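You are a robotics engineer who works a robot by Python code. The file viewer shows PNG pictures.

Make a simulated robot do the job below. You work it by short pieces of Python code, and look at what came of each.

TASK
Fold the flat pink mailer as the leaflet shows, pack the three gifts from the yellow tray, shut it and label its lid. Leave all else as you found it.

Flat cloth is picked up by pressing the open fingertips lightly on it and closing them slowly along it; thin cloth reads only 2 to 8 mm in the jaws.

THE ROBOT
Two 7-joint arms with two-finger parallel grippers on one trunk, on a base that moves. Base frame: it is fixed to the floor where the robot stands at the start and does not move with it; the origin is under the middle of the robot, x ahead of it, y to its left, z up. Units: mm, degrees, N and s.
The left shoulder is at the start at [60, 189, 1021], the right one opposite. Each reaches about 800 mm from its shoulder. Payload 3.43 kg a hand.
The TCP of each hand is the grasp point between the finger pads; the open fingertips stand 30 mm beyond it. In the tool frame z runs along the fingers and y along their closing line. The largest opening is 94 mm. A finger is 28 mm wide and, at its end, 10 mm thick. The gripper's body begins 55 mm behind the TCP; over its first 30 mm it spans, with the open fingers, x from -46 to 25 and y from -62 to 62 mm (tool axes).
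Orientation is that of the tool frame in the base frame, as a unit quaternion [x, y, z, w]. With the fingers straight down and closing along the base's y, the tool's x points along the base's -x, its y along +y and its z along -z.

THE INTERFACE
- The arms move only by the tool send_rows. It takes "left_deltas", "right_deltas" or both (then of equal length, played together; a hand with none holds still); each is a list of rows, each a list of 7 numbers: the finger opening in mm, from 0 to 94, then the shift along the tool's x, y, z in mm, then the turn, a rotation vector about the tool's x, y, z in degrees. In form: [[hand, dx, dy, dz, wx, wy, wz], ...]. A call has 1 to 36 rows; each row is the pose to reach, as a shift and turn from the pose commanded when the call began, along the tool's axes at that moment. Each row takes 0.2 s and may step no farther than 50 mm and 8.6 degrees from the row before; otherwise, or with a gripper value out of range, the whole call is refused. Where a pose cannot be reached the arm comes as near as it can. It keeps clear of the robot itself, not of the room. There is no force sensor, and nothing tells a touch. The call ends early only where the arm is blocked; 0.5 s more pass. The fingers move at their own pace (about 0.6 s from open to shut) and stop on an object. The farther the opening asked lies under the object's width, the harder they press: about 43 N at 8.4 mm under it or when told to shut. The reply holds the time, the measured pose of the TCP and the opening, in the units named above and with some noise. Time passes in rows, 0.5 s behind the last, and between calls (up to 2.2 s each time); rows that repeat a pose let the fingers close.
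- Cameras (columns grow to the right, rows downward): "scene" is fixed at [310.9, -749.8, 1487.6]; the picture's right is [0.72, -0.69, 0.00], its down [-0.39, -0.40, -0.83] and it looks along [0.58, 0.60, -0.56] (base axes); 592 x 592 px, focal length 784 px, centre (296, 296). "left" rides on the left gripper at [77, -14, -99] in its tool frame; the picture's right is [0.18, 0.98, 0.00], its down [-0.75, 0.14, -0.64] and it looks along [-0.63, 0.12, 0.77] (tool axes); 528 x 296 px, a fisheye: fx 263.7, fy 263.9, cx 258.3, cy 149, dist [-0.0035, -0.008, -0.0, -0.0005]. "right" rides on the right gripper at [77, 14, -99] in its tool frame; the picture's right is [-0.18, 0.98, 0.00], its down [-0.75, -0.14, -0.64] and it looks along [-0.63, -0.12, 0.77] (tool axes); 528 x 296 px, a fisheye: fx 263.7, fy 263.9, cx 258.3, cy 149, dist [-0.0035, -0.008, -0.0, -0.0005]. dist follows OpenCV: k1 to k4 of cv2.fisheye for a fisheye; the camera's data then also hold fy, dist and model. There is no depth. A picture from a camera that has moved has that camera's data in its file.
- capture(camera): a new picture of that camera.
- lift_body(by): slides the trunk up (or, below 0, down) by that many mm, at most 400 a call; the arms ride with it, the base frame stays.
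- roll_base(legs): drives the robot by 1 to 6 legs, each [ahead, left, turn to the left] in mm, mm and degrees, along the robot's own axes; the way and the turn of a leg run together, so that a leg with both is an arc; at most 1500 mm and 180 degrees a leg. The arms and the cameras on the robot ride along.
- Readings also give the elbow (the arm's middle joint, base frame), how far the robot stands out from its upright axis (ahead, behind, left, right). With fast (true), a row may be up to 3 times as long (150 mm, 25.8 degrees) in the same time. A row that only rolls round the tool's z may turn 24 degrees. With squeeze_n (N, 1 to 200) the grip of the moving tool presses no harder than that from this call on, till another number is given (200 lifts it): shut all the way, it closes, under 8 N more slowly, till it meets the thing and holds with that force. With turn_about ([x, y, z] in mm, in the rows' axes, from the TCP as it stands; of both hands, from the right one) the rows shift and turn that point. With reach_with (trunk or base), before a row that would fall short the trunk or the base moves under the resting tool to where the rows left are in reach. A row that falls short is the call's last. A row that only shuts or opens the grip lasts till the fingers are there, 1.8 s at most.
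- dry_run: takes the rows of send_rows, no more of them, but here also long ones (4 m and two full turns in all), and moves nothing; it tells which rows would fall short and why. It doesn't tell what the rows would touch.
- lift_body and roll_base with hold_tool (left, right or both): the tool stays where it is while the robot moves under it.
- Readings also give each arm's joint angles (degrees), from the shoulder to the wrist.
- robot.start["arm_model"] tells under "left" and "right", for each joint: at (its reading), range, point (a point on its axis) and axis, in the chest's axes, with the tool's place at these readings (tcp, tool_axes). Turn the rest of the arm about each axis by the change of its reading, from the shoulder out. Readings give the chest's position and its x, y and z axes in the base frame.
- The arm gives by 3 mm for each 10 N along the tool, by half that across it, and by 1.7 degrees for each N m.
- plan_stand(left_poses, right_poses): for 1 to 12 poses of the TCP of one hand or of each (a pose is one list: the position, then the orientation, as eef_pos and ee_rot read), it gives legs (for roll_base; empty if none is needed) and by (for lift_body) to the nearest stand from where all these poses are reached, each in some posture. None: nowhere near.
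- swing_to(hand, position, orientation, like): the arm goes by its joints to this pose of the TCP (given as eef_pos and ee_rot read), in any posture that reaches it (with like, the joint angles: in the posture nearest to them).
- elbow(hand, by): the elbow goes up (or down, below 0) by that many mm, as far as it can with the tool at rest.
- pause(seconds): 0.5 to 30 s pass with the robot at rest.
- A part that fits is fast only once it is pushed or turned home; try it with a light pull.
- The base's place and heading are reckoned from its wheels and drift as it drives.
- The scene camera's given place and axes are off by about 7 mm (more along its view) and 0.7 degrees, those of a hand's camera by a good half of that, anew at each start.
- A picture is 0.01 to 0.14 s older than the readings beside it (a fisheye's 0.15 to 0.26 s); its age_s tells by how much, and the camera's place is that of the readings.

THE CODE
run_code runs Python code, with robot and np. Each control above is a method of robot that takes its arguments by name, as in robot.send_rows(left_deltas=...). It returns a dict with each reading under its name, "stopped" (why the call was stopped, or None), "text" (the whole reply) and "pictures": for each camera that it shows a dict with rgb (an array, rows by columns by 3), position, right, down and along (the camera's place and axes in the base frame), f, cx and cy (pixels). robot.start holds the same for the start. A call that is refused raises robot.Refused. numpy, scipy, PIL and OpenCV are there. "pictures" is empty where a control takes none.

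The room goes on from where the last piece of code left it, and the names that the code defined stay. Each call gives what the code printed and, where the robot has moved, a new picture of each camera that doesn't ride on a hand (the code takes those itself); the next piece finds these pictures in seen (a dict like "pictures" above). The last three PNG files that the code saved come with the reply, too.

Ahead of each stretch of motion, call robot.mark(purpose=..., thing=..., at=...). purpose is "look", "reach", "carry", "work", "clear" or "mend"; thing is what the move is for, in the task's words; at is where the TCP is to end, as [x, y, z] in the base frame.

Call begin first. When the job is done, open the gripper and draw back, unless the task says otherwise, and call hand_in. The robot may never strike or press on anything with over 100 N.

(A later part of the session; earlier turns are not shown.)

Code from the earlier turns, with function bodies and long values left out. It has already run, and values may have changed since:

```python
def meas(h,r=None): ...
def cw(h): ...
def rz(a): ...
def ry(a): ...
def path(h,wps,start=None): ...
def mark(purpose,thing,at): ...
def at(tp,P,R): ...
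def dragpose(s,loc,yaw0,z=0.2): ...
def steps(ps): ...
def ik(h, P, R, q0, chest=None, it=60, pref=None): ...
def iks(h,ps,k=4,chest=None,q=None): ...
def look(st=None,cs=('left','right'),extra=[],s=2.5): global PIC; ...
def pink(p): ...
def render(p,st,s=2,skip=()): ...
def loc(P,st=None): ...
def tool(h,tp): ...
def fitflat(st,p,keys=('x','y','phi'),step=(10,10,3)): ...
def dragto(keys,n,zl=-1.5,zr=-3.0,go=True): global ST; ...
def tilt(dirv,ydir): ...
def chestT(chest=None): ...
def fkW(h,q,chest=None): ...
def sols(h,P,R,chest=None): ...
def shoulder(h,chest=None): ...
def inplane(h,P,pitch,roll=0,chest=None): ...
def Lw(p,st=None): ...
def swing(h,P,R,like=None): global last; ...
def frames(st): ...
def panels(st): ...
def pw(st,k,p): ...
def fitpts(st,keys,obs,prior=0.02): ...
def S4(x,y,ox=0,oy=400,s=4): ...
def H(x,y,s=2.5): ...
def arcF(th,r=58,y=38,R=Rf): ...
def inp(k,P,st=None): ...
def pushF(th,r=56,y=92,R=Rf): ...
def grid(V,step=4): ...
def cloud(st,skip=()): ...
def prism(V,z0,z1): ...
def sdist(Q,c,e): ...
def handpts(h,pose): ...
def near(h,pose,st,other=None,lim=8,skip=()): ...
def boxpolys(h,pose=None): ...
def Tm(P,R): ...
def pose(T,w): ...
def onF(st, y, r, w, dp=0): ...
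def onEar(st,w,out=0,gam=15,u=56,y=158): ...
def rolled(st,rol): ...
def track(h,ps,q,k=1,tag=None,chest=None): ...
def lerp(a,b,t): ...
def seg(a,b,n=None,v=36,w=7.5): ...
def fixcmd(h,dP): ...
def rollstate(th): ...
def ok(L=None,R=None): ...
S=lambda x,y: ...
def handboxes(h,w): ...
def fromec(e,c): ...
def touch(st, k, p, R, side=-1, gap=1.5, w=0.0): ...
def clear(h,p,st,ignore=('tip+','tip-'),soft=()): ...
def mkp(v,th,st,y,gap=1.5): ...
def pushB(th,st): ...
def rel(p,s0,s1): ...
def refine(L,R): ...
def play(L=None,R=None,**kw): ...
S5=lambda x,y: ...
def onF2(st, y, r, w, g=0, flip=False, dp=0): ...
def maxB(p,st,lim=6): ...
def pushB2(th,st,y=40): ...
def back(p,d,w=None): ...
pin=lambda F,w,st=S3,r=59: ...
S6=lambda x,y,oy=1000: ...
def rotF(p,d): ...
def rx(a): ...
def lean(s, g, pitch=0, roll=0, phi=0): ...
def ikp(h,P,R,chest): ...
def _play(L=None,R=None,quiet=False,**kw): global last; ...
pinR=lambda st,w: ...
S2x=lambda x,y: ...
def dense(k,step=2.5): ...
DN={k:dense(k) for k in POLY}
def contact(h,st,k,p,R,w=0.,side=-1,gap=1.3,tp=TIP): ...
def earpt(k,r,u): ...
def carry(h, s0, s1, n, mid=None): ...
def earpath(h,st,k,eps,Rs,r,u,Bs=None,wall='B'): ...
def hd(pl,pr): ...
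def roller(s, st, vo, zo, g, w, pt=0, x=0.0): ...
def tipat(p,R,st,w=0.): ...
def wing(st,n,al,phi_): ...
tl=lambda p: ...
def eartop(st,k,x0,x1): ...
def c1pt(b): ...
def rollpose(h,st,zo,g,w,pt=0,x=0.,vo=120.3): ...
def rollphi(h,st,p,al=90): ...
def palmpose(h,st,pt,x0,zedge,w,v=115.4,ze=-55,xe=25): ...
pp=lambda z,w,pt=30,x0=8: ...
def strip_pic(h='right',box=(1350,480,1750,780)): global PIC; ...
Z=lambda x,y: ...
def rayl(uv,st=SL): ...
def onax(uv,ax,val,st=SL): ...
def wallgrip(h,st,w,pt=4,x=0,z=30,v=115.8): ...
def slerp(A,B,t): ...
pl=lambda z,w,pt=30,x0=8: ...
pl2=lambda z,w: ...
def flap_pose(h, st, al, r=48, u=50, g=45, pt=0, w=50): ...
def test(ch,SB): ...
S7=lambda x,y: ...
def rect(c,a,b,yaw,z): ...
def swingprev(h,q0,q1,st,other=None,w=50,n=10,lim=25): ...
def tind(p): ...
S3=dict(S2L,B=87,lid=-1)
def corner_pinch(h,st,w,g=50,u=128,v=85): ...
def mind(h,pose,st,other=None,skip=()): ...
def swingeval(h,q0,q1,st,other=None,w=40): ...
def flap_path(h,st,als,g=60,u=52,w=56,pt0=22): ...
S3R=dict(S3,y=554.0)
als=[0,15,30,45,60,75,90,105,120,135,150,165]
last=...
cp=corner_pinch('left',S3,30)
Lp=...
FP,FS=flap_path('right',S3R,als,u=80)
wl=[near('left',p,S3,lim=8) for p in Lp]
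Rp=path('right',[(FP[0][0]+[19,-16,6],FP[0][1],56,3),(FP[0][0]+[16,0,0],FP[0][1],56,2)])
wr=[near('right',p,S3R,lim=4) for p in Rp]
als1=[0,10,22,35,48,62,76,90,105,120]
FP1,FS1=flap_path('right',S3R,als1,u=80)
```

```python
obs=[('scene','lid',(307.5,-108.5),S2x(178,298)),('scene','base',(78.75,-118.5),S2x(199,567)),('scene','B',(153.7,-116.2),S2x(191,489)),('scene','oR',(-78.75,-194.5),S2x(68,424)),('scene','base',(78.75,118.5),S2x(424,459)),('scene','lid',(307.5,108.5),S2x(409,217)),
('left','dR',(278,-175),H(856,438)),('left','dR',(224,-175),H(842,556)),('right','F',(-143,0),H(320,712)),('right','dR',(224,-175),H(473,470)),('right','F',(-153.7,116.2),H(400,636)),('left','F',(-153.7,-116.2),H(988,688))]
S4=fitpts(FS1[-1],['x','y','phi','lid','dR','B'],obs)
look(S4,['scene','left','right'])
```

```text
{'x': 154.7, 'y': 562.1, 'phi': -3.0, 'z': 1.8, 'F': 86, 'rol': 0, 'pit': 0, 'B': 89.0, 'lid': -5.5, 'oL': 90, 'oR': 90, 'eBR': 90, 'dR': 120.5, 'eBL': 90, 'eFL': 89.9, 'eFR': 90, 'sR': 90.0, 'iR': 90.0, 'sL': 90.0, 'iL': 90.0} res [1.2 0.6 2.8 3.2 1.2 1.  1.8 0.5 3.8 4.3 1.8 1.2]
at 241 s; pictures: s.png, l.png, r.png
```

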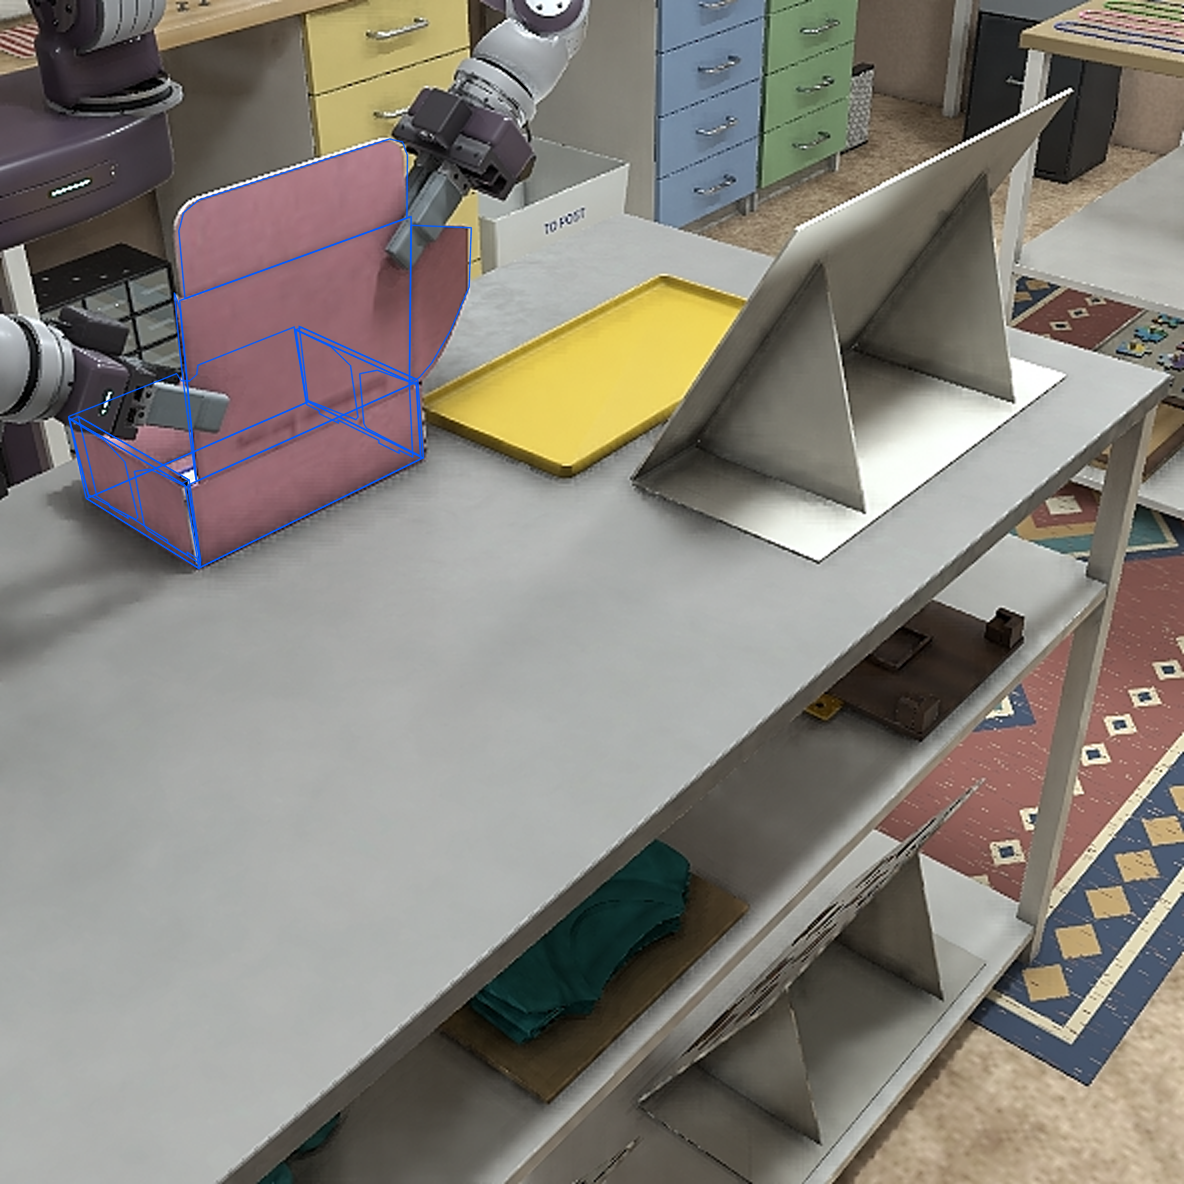

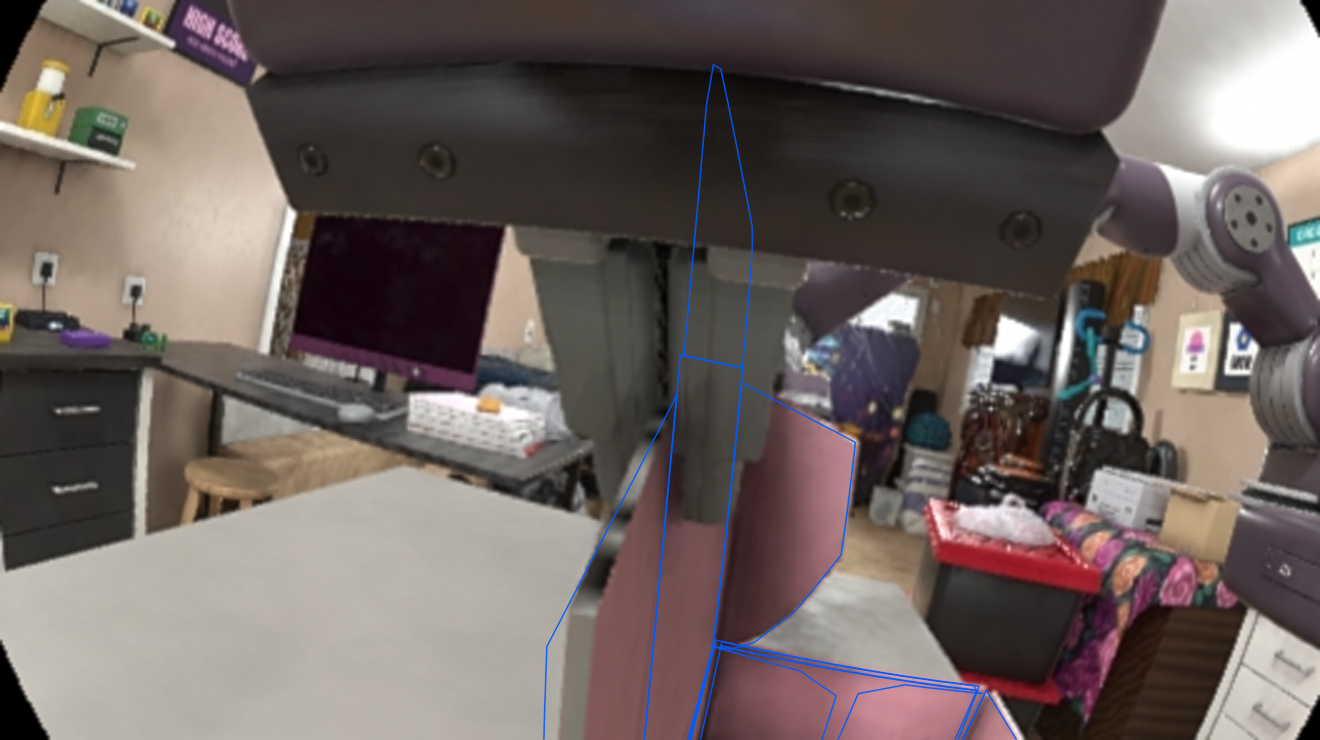

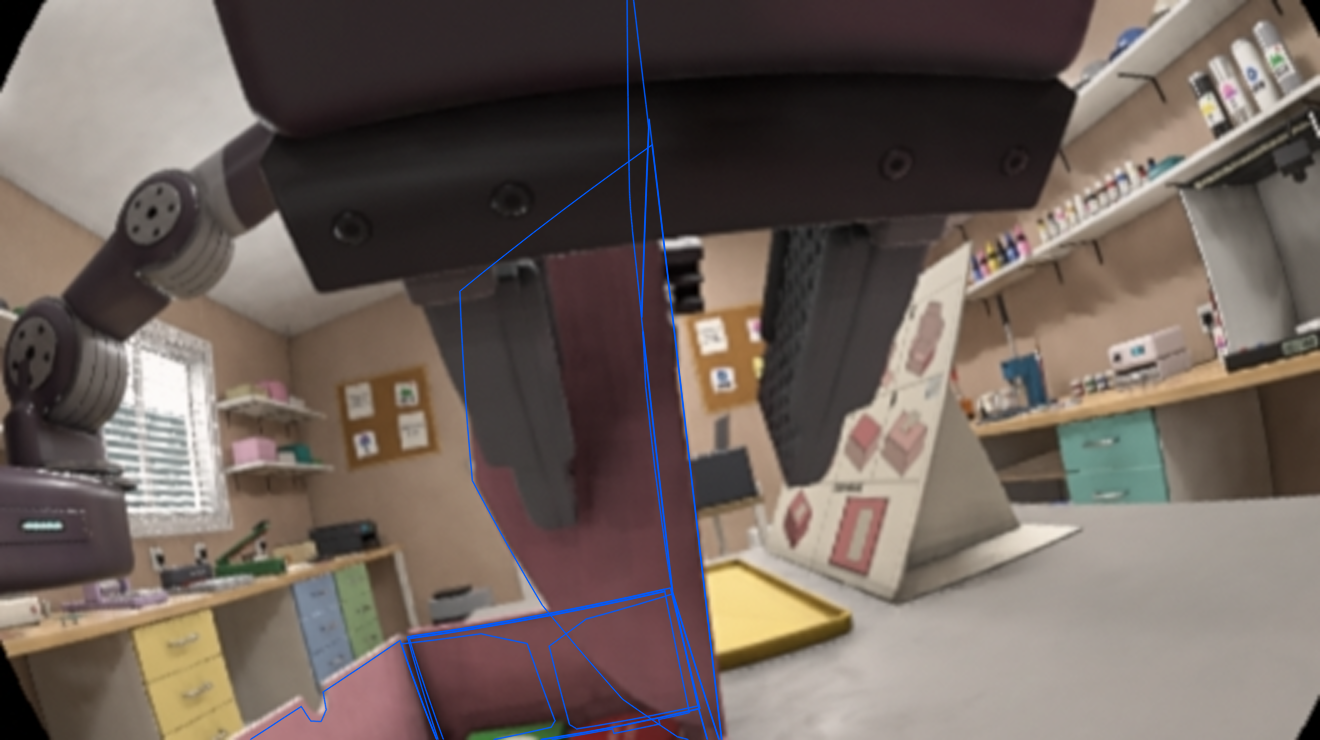

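```python
def sq_pose(h,st,w,depth,u=80,g=60,gapB=0.):
    # rear finger gapB behind the lid, upper tip corner 'depth' inside the flap crease
    s=1 if h=='left' else -1; R=rz(st['phi'])@ry(90-st['B']-st['lid'])@lean(s,g,0,s*90,0)
    return (at((-14,0,30),pw(st,'lid',(153.7+u,s*(108.5-depth),w/2-1.05-gapB)),R),R,w)
P,R,w=meas('right'); print('corner now',inp('lid',P+R@np.array([-14,0,30]),S4)-[153.7,-108.5,0])
S4b=lerp(S4,dict(S3R,dR=120),0.3); S4b['y']-=1
Rp=[sq_pose('right',S4b,32,24,gapB=6),sq_pose('right',S4b,20,28,gapB=3),sq_pose('right',S4b,9,30,gapB=1)]
Rp.append((sq_pose('right',S4b,4.2,30)[0],Rp[-1][1],0)); Rp.append(Rp[-1])
for p in Rp: print(p[0].round(1),p[2],near('right',p,dict(S4b,dR=170),lim=5,skip=('dR',)))
if ok(None,Rp):
    mark('work','right dust flap',Rp[-1][0]); play(None,Rp,squeeze_n=16)
look(dict(S4b,dR=175),['scene','left','right'])
```

```text
corner now [80.3 16.9  3.4]
[233.5 438.3 160.1] 32 
[236.7 442.2 159.8] 20 tip-/lid:4 fin-/lid:4
[240.2 444.1 159.4] 9 tip-/lid:2 fin-/lid:2
[241.6 444.  159.3] 0 tip+/lid:1 fin+/lid:1 tip-/lid:-1 fin-/lid:-1
[241.6 444.  159.3] 0 tip+/lid:1 fin+/lid:1 tip-/lid:-1 fin-/lid:-1
left at [258.1 661.7 223.1] err [ 0.6 -1.3 -0.4] rot err [-0.1  0.1 -0. ] w 6.2 q [10.4, 53.5, -3.3, 76.1, -128.9, -75.6, 59.6]
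right at [241.9 443.3 158.7] err [ 0.3 -0.8 -0.6] rot err [0.3 0.1 0.2] w 25.3 q [9.6, 49.4, 28.7, 54.6, -120.2, -78.8, 53.4]
chest [-303.8  556.6  317.3] t 242.0
at 242 s; pictures: scene, s.png, l.png, r.png
```

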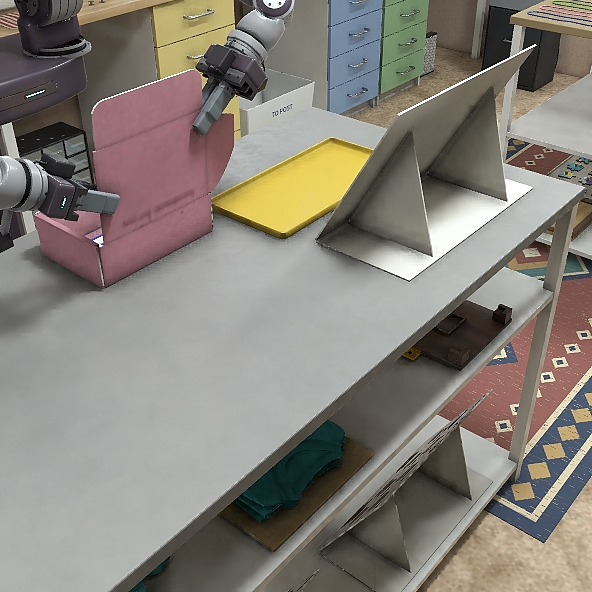

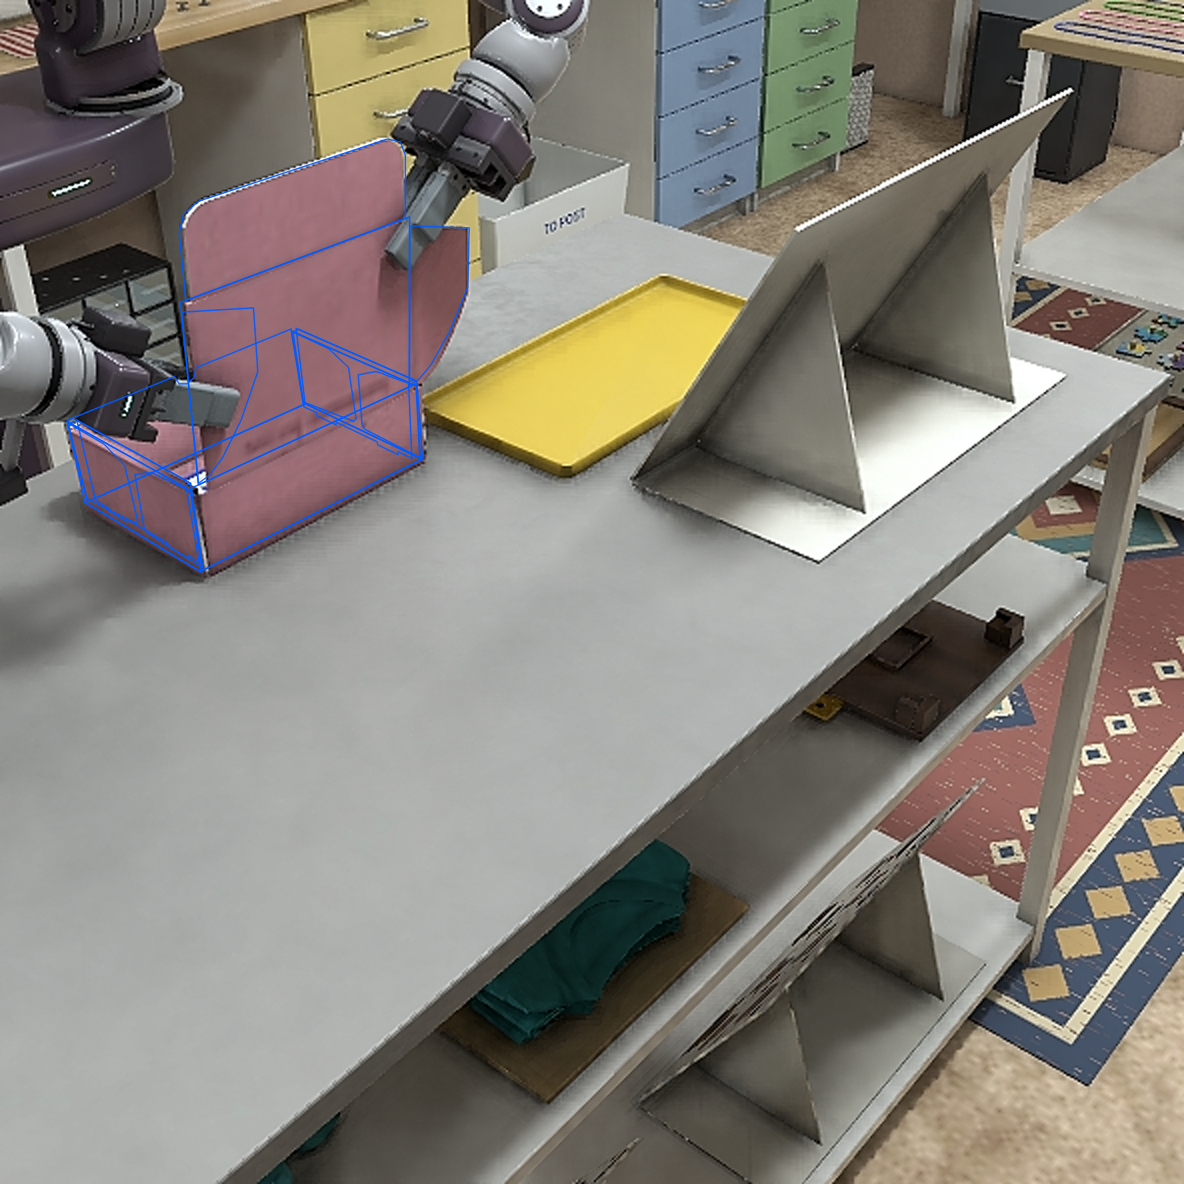

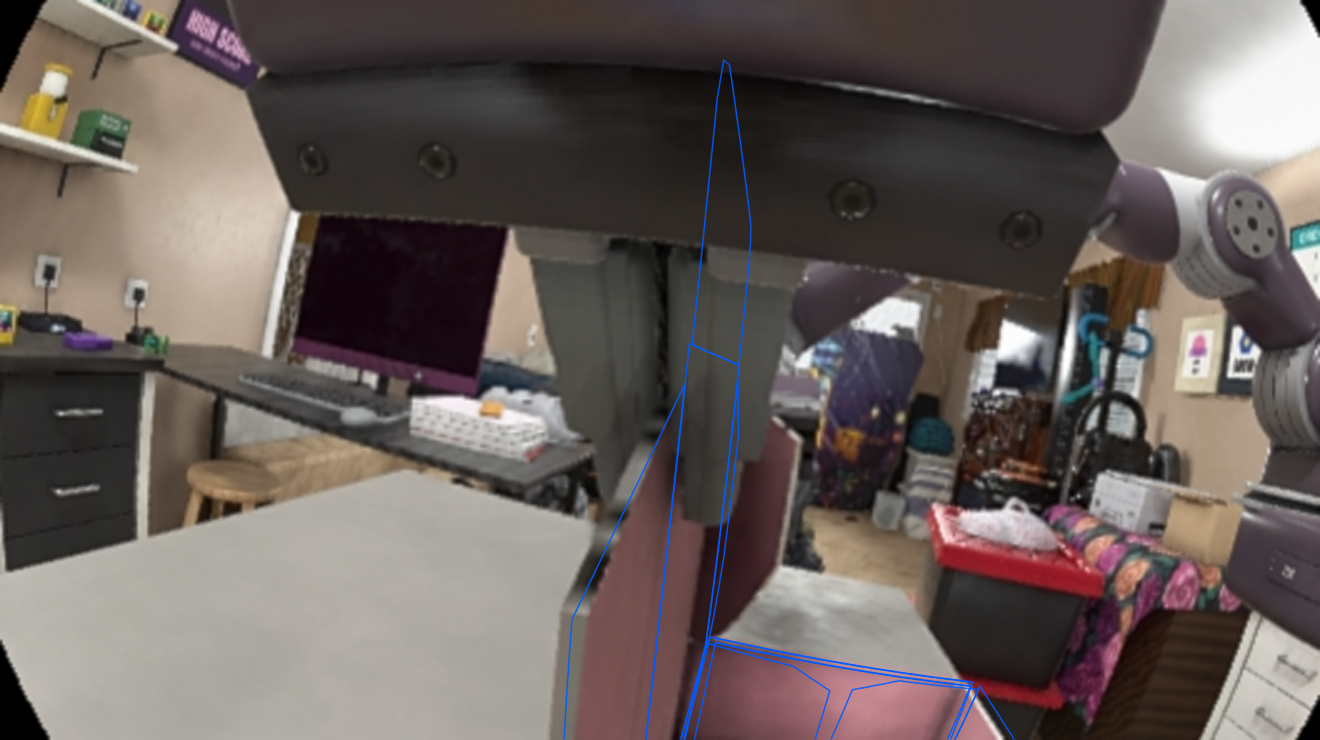

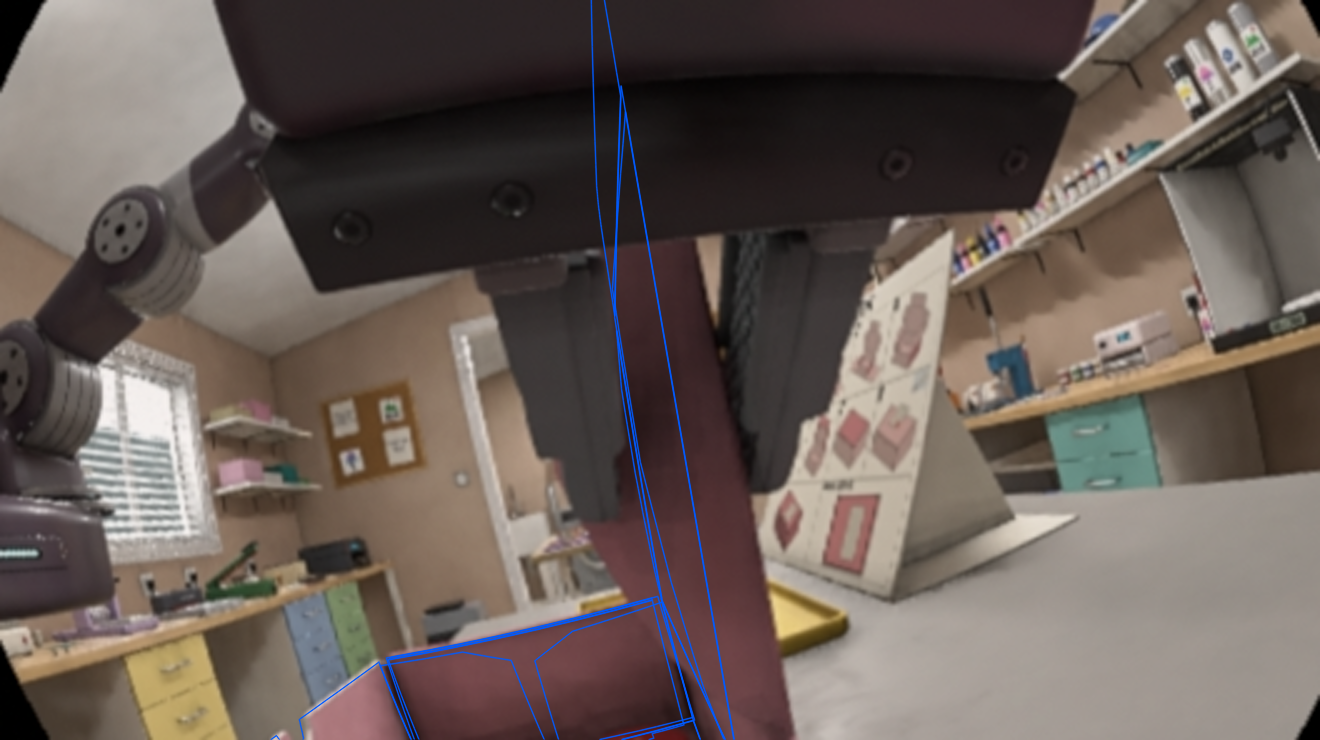

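```python
obs=[('scene','lid',(307.5,-108.5),S2x(188,302)),('scene','base',(78.75,-118.5),S2x(208,574)),('scene','oR',(-78.75,-194.5),S2x(68,427)),('scene','base',(78.75,118.5),S2x(425,461)),('scene','lid',(307.5,108.5),S2x(409,218)),
('left','dR',(278,-175),H(799,433)),('left','dR',(224,-175),H(778,563)),('right','F',(-153.7,116.2),H(378,662)),('left','F',(-153.7,-116.2),H(968,685)),('left','dL',(278,175),H(574,606)),('right','lid',(200,-108.5),H(765,560))]
S5=fitpts(dict(S4b,dR=143),['x','y','phi','lid','dR','B','F'],obs[:-1])
P,R,w=meas('right'); print('corner',inp('lid',P+R@np.array([-14,0,30]),S5)-[153.7,-108.5,0],'B finger',inp('lid',P+R@np.array([0,-w/2,15]),S5)[2],inp('lid',P+R@np.array([0,w/2,15]),S5)[2])
P,R,w=meas('left'); print('left tcp',inp('lid',P,S5))
look(S5,['left','right'])
```

```text
{'pit': 0.0, 'oL': 90.0, 'phi': -0.9, 'z': 1.8, 'x': 165.3, 'eFL': 89.9, 'B': 88.0, 'oR': 90.0, 'eBL': 90.0, 'sR': 90.0, 'eBR': 90.0, 'eFR': 90.0, 'iL': 90.0, 'iR': 90.0, 'dR': 146.7, 'F': 83.0, 'sL': 90.0, 'y': 555.3, 'rol': 0.0, 'lid': -1.8} res [2.7 1.6 0.8 0.4 0.8 2.5 2.  1.  1.1 2.2]
corner [79.  30.7  8. ] B finger -4.173313489252063 21.10739863450694
left tcp [300.4 107.8   0. ]
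at 242 s; pictures: l.png, r.png
```

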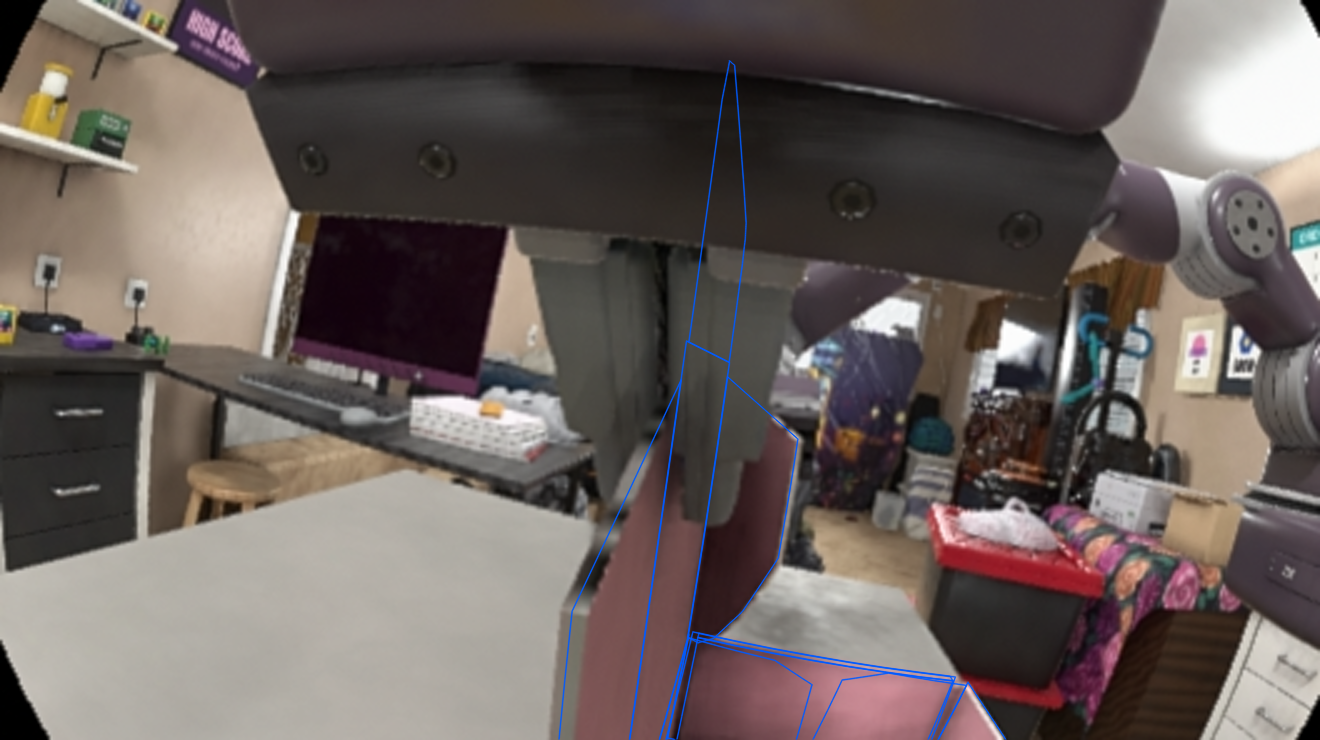

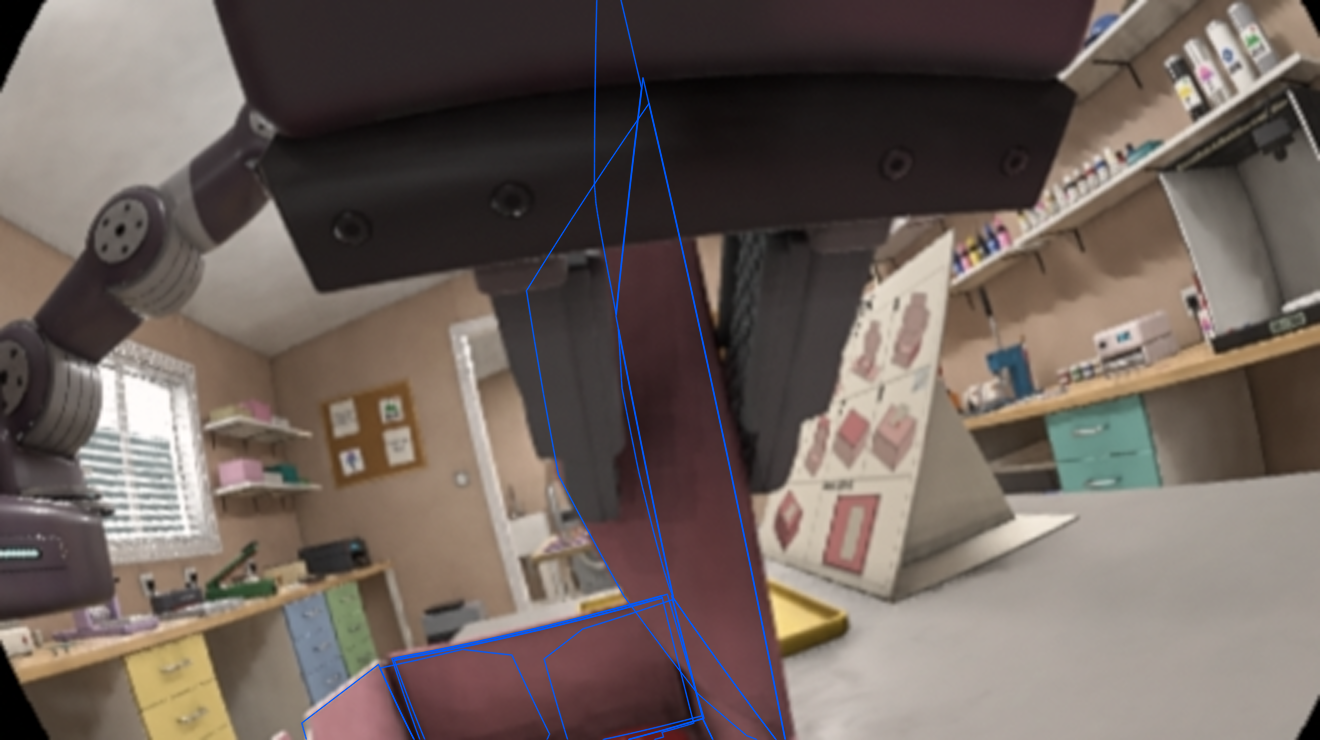

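```python
def flap_path2(h,st,als,g=60,u=80,w=60,pt0=22,rr=(53,47)):
    s=1 if h=='left' else -1; k='dL' if s>0 else 'dR'; out=[]; sts=[]
    for al in als:
        s_=dict(st); s_[k]=al; out.append(flap_at(h,s_,g,u,w,float(np.interp(al,[0,55,105],[pt0,14,0])),float(np.interp(al,[60,110],rr)))); sts.append(s_)
    return out,sts
def flap_at(h,s_,g,u,w,pt,r):
    s=1 if h=='left' else -1; k='dL' if s>0 else 'dR'; al=s_[k]
    R=rz(s_['phi'])@ry(90-s_['B']-s_['lid'])@lean(s,g,pt,s*90,0); f=-s
    tp=np.array((-14,f*(w/2+float(np.interp(al,[60,110],[10,0]))),30)); X=pw(s_,k,(153.7+u,s*(108.5+r)))
    T=frames(s_)[k]; nn=-T[:3,2]; Q=DN[k]@T[:3,:3].T+T[:3,3]; HB=handboxes(h,w); d=30.; sg='+' if f>0 else '-'
    for i in range(30):
        P=X+nn*d-R@tp; Qt=(Q-P)@R; m=min(sdist(Qt,*HB[b+sg]).min() for b in('tip','fin'))-1.1; d-=m
        if m<0.05: break
    return (X+nn*d-R@tp,R,w)
S5=dict(S5,x=164.3,phi=-1.3,F=85,dR=145,dL=0)
alsL=[0,10,22,35,48,62,76,90,100,108]
FL,FLS=flap_path2('left',S5,alsL)
q=np.array(last['left_joint angles'])
for p,s in zip(FL,FLS):
    q,e=ik('left',p[0],p[1],q); print(s['dL'],p[0].round(),q.round(),round(e,1),near('left',p,s,cw('right'),lim=7))
c0=cw('left'); b=back(c0,58)
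Lp=path('left',[(c0[0],c0[1],28,1),(back(c0,25)[0],c0[1],28,1),(b[0]+[4,0,0],c0[1],24,1),(b[0]+[45,22,-8],lean(1,53,10,90,-1.3),30,2),(FL[0][0]+[20,8,22],FL[0][1],60,2),(FL[0][0]+[16,0,0],FL[0][1],60,1)])
wl=[near('left',p,S5,cw('right'),lim=6) for p in Lp]; print(wl); print(ok(Lp+FL))
```

```text
0 [289. 758. 164.] [  23.   53.   16.   69. -110.  -69.   38.] 0.0 tip-/dL:1
10 [278. 758. 164.] [  23.   49.   22.   66. -112.  -70.   39.] 0.0 tip-/dL:1
22 [265. 754. 164.] [  24.   47.   25.   67. -113.  -71.   38.] 0.0 tip-/dL:1
35 [255. 747. 165.] [  23.   45.   26.   68. -114.  -71.   38.] 0.0 tip-/dL:1
48 [247. 739. 165.] [  22.   44.   27.   69. -115.  -72.   38.] 0.0 tip-/dL:2
62 [242. 727. 164.] [  21.   44.   26.   68. -117.  -73.   40.] 0.0 tip-/dL:2
76 [238. 713. 163.] [  19.   46.   26.   66. -119.  -75.   42.] 0.0 tip-/dL:2
90 [237. 698. 162.] [  17.   47.   26.   63. -121.  -77.   45.] 0.0 tip-/dL:2
100 [238. 688. 161.] [  16.   49.   26.   60. -122.  -79.   47.] 0.0 tip-/dL:1
108 [239. 681. 160.] [  15.   49.   27.   57. -123.  -81.   49.] 0.0 tip-/dL:1
['', '', '', '', '', '', '', '']
True
at 242 s; pictures: scene
```

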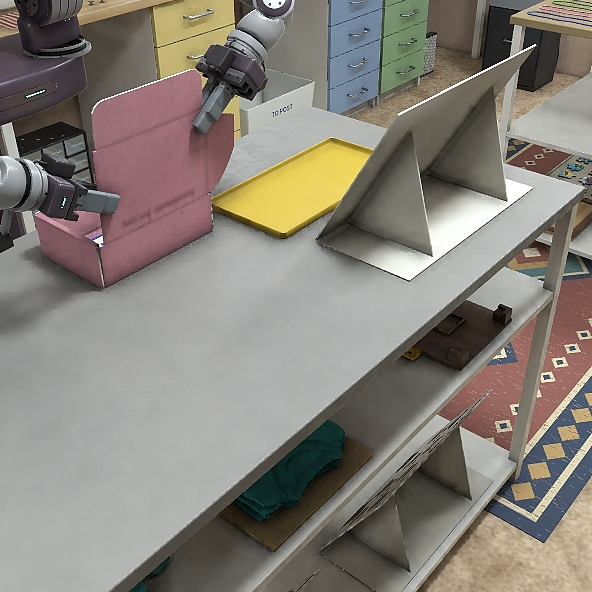

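```python
mark('reach','left dust flap',Lp[-1][0]); play(Lp,[cw('right')],squeeze_n=27)
look(S5,['scene','left','right'])
```

```text
left at [306.7 757.6 160.4] err [ 1.2 -0.5 -3.2] rot err [-0.1  0.2 -0.2] w 59.5 q [22.4, 62.1, 1.8, 71.8, -110.7, -69.0, 40.2]
right at [241.6 444.  157.8] err [-0.  -0.  -1.5] rot err [ 0.3 -0.   0.1] w 6.8 q [9.6, 49.4, 28.8, 54.7, -120.1, -78.7, 53.2]
chest [-303.9  557.   317.3] t 244.3
at 244 s; pictures: scene, s.png, l.png, r.png
```

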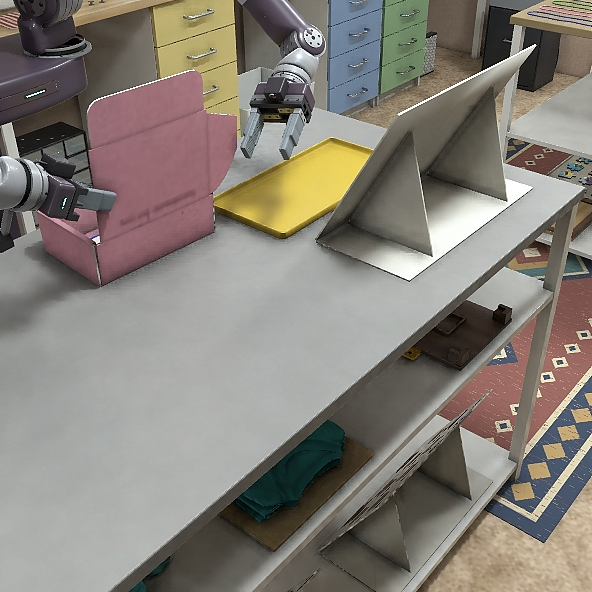

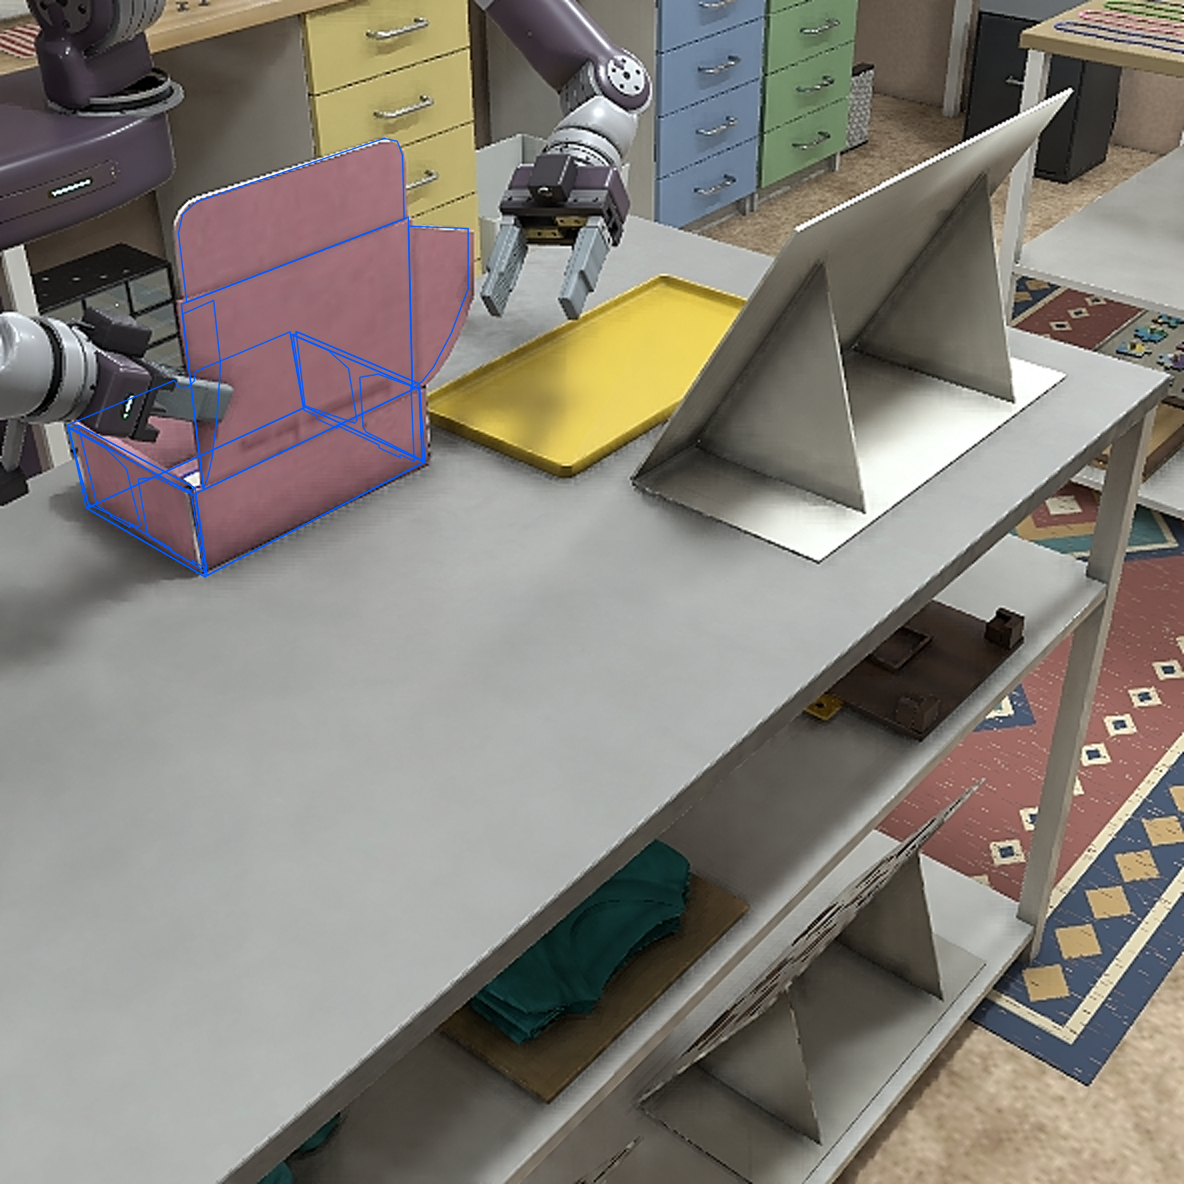

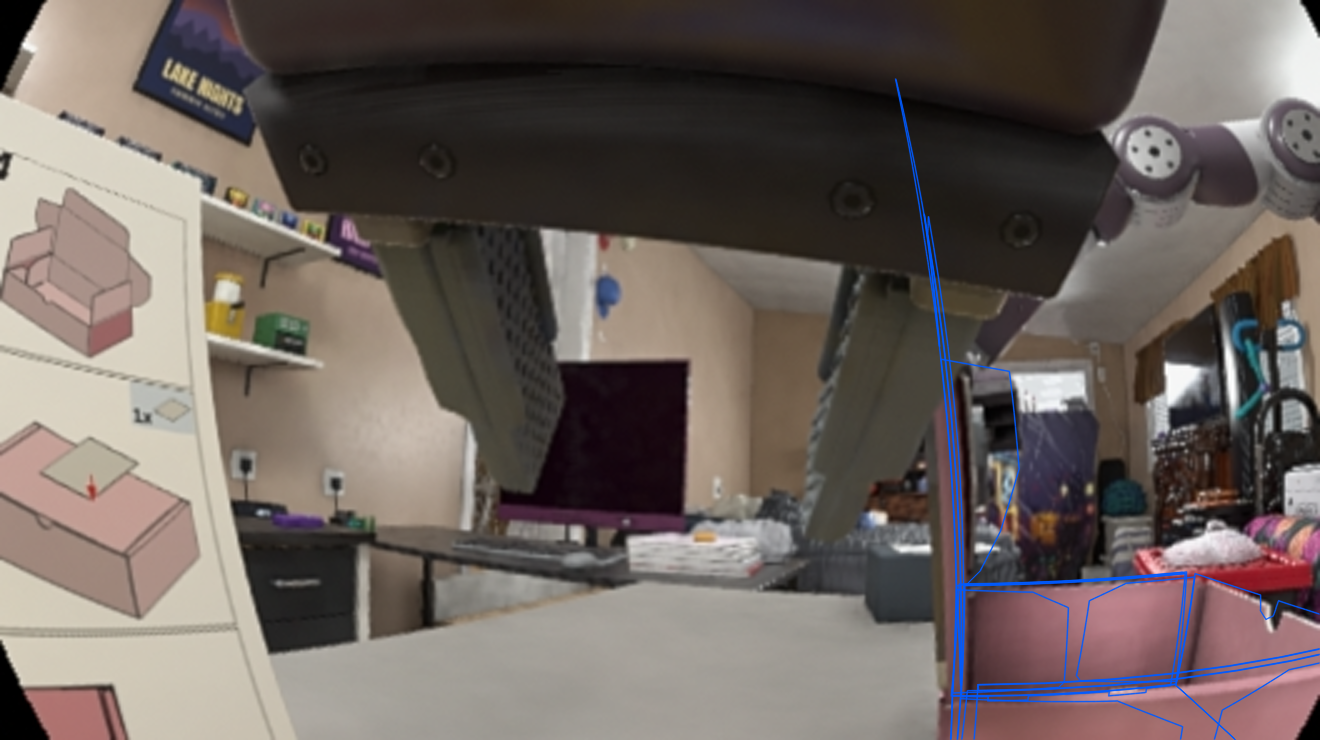

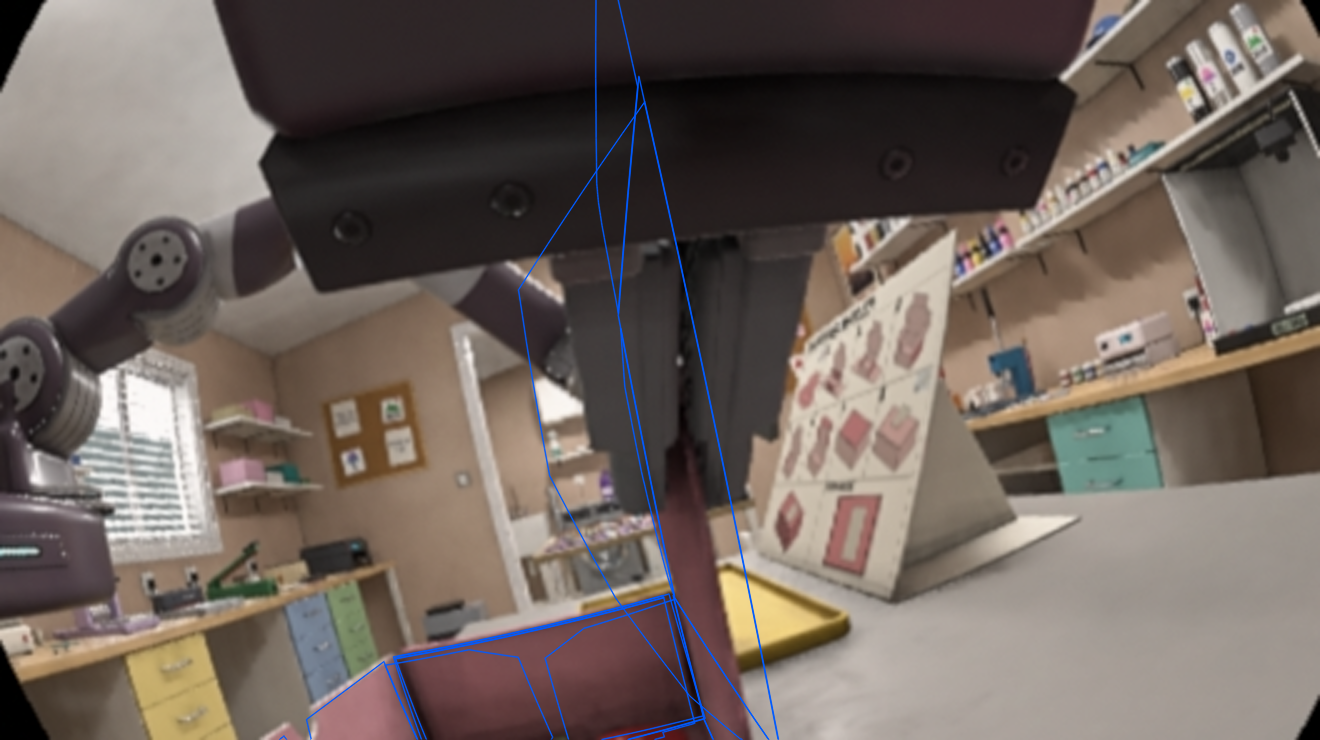

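```python
obs=[('scene','lid',(307.5,-108.5),S2x(179,300)),('scene','base',(78.75,-118.5),S2x(201,571)),('scene','oR',(-78.75,-194.5),S2x(69,422)),('scene','base',(78.75,118.5),S2x(430,462)),('scene','lid',(307.5,108.5),S2x(410,219)),('scene','dL',(278,175),S2x(475,232)),
('right','F',(-153.7,116.2),H(388,661)),('left','F',(-153.7,-116.2),H(1198,574)),('left','F',(-143,0),H(1274,630)),('left','oL',(78.75,194.5),H(944,700)),('left','dR',(278,-175),H(963,368))]
S6=fitpts(dict(S5,dR=175),['x','y','phi','lid','B','F','dL'],obs)
P,R,w=meas('right'); print('corner',inp('lid',P+R@np.array([-14,0,30]),S6)-[153.7,-108.5,0],'axis',frames(S6)['lid'][:3,:3].T@R[:,1])
look(S6,['scene','left','right'])
```

```text
{'pit': 0.0, 'oL': 90.0, 'phi': -3.2, 'z': 1.8, 'x': 167.2, 'eFL': 89.9, 'B': 95.2, 'oR': 90.0, 'eBL': 90.0, 'sR': 90.0, 'eBR': 90.0, 'eFR': 90.0, 'iL': 90.0, 'iR': 90.0, 'dR': 175, 'F': 80.9, 'sL': 90.0, 'y': 559.2, 'rol': 0.0, 'lid': -10.6, 'dL': -4.7} res [1.3 2.7 3.1 0.8 0.8 0.3 1.  3.5 3.1 3.7 2.5]
corner [79.1 30.6 -0.3] axis [ 0. -0.  1.]
at 244 s; pictures: s.png, l.png, r.png
```

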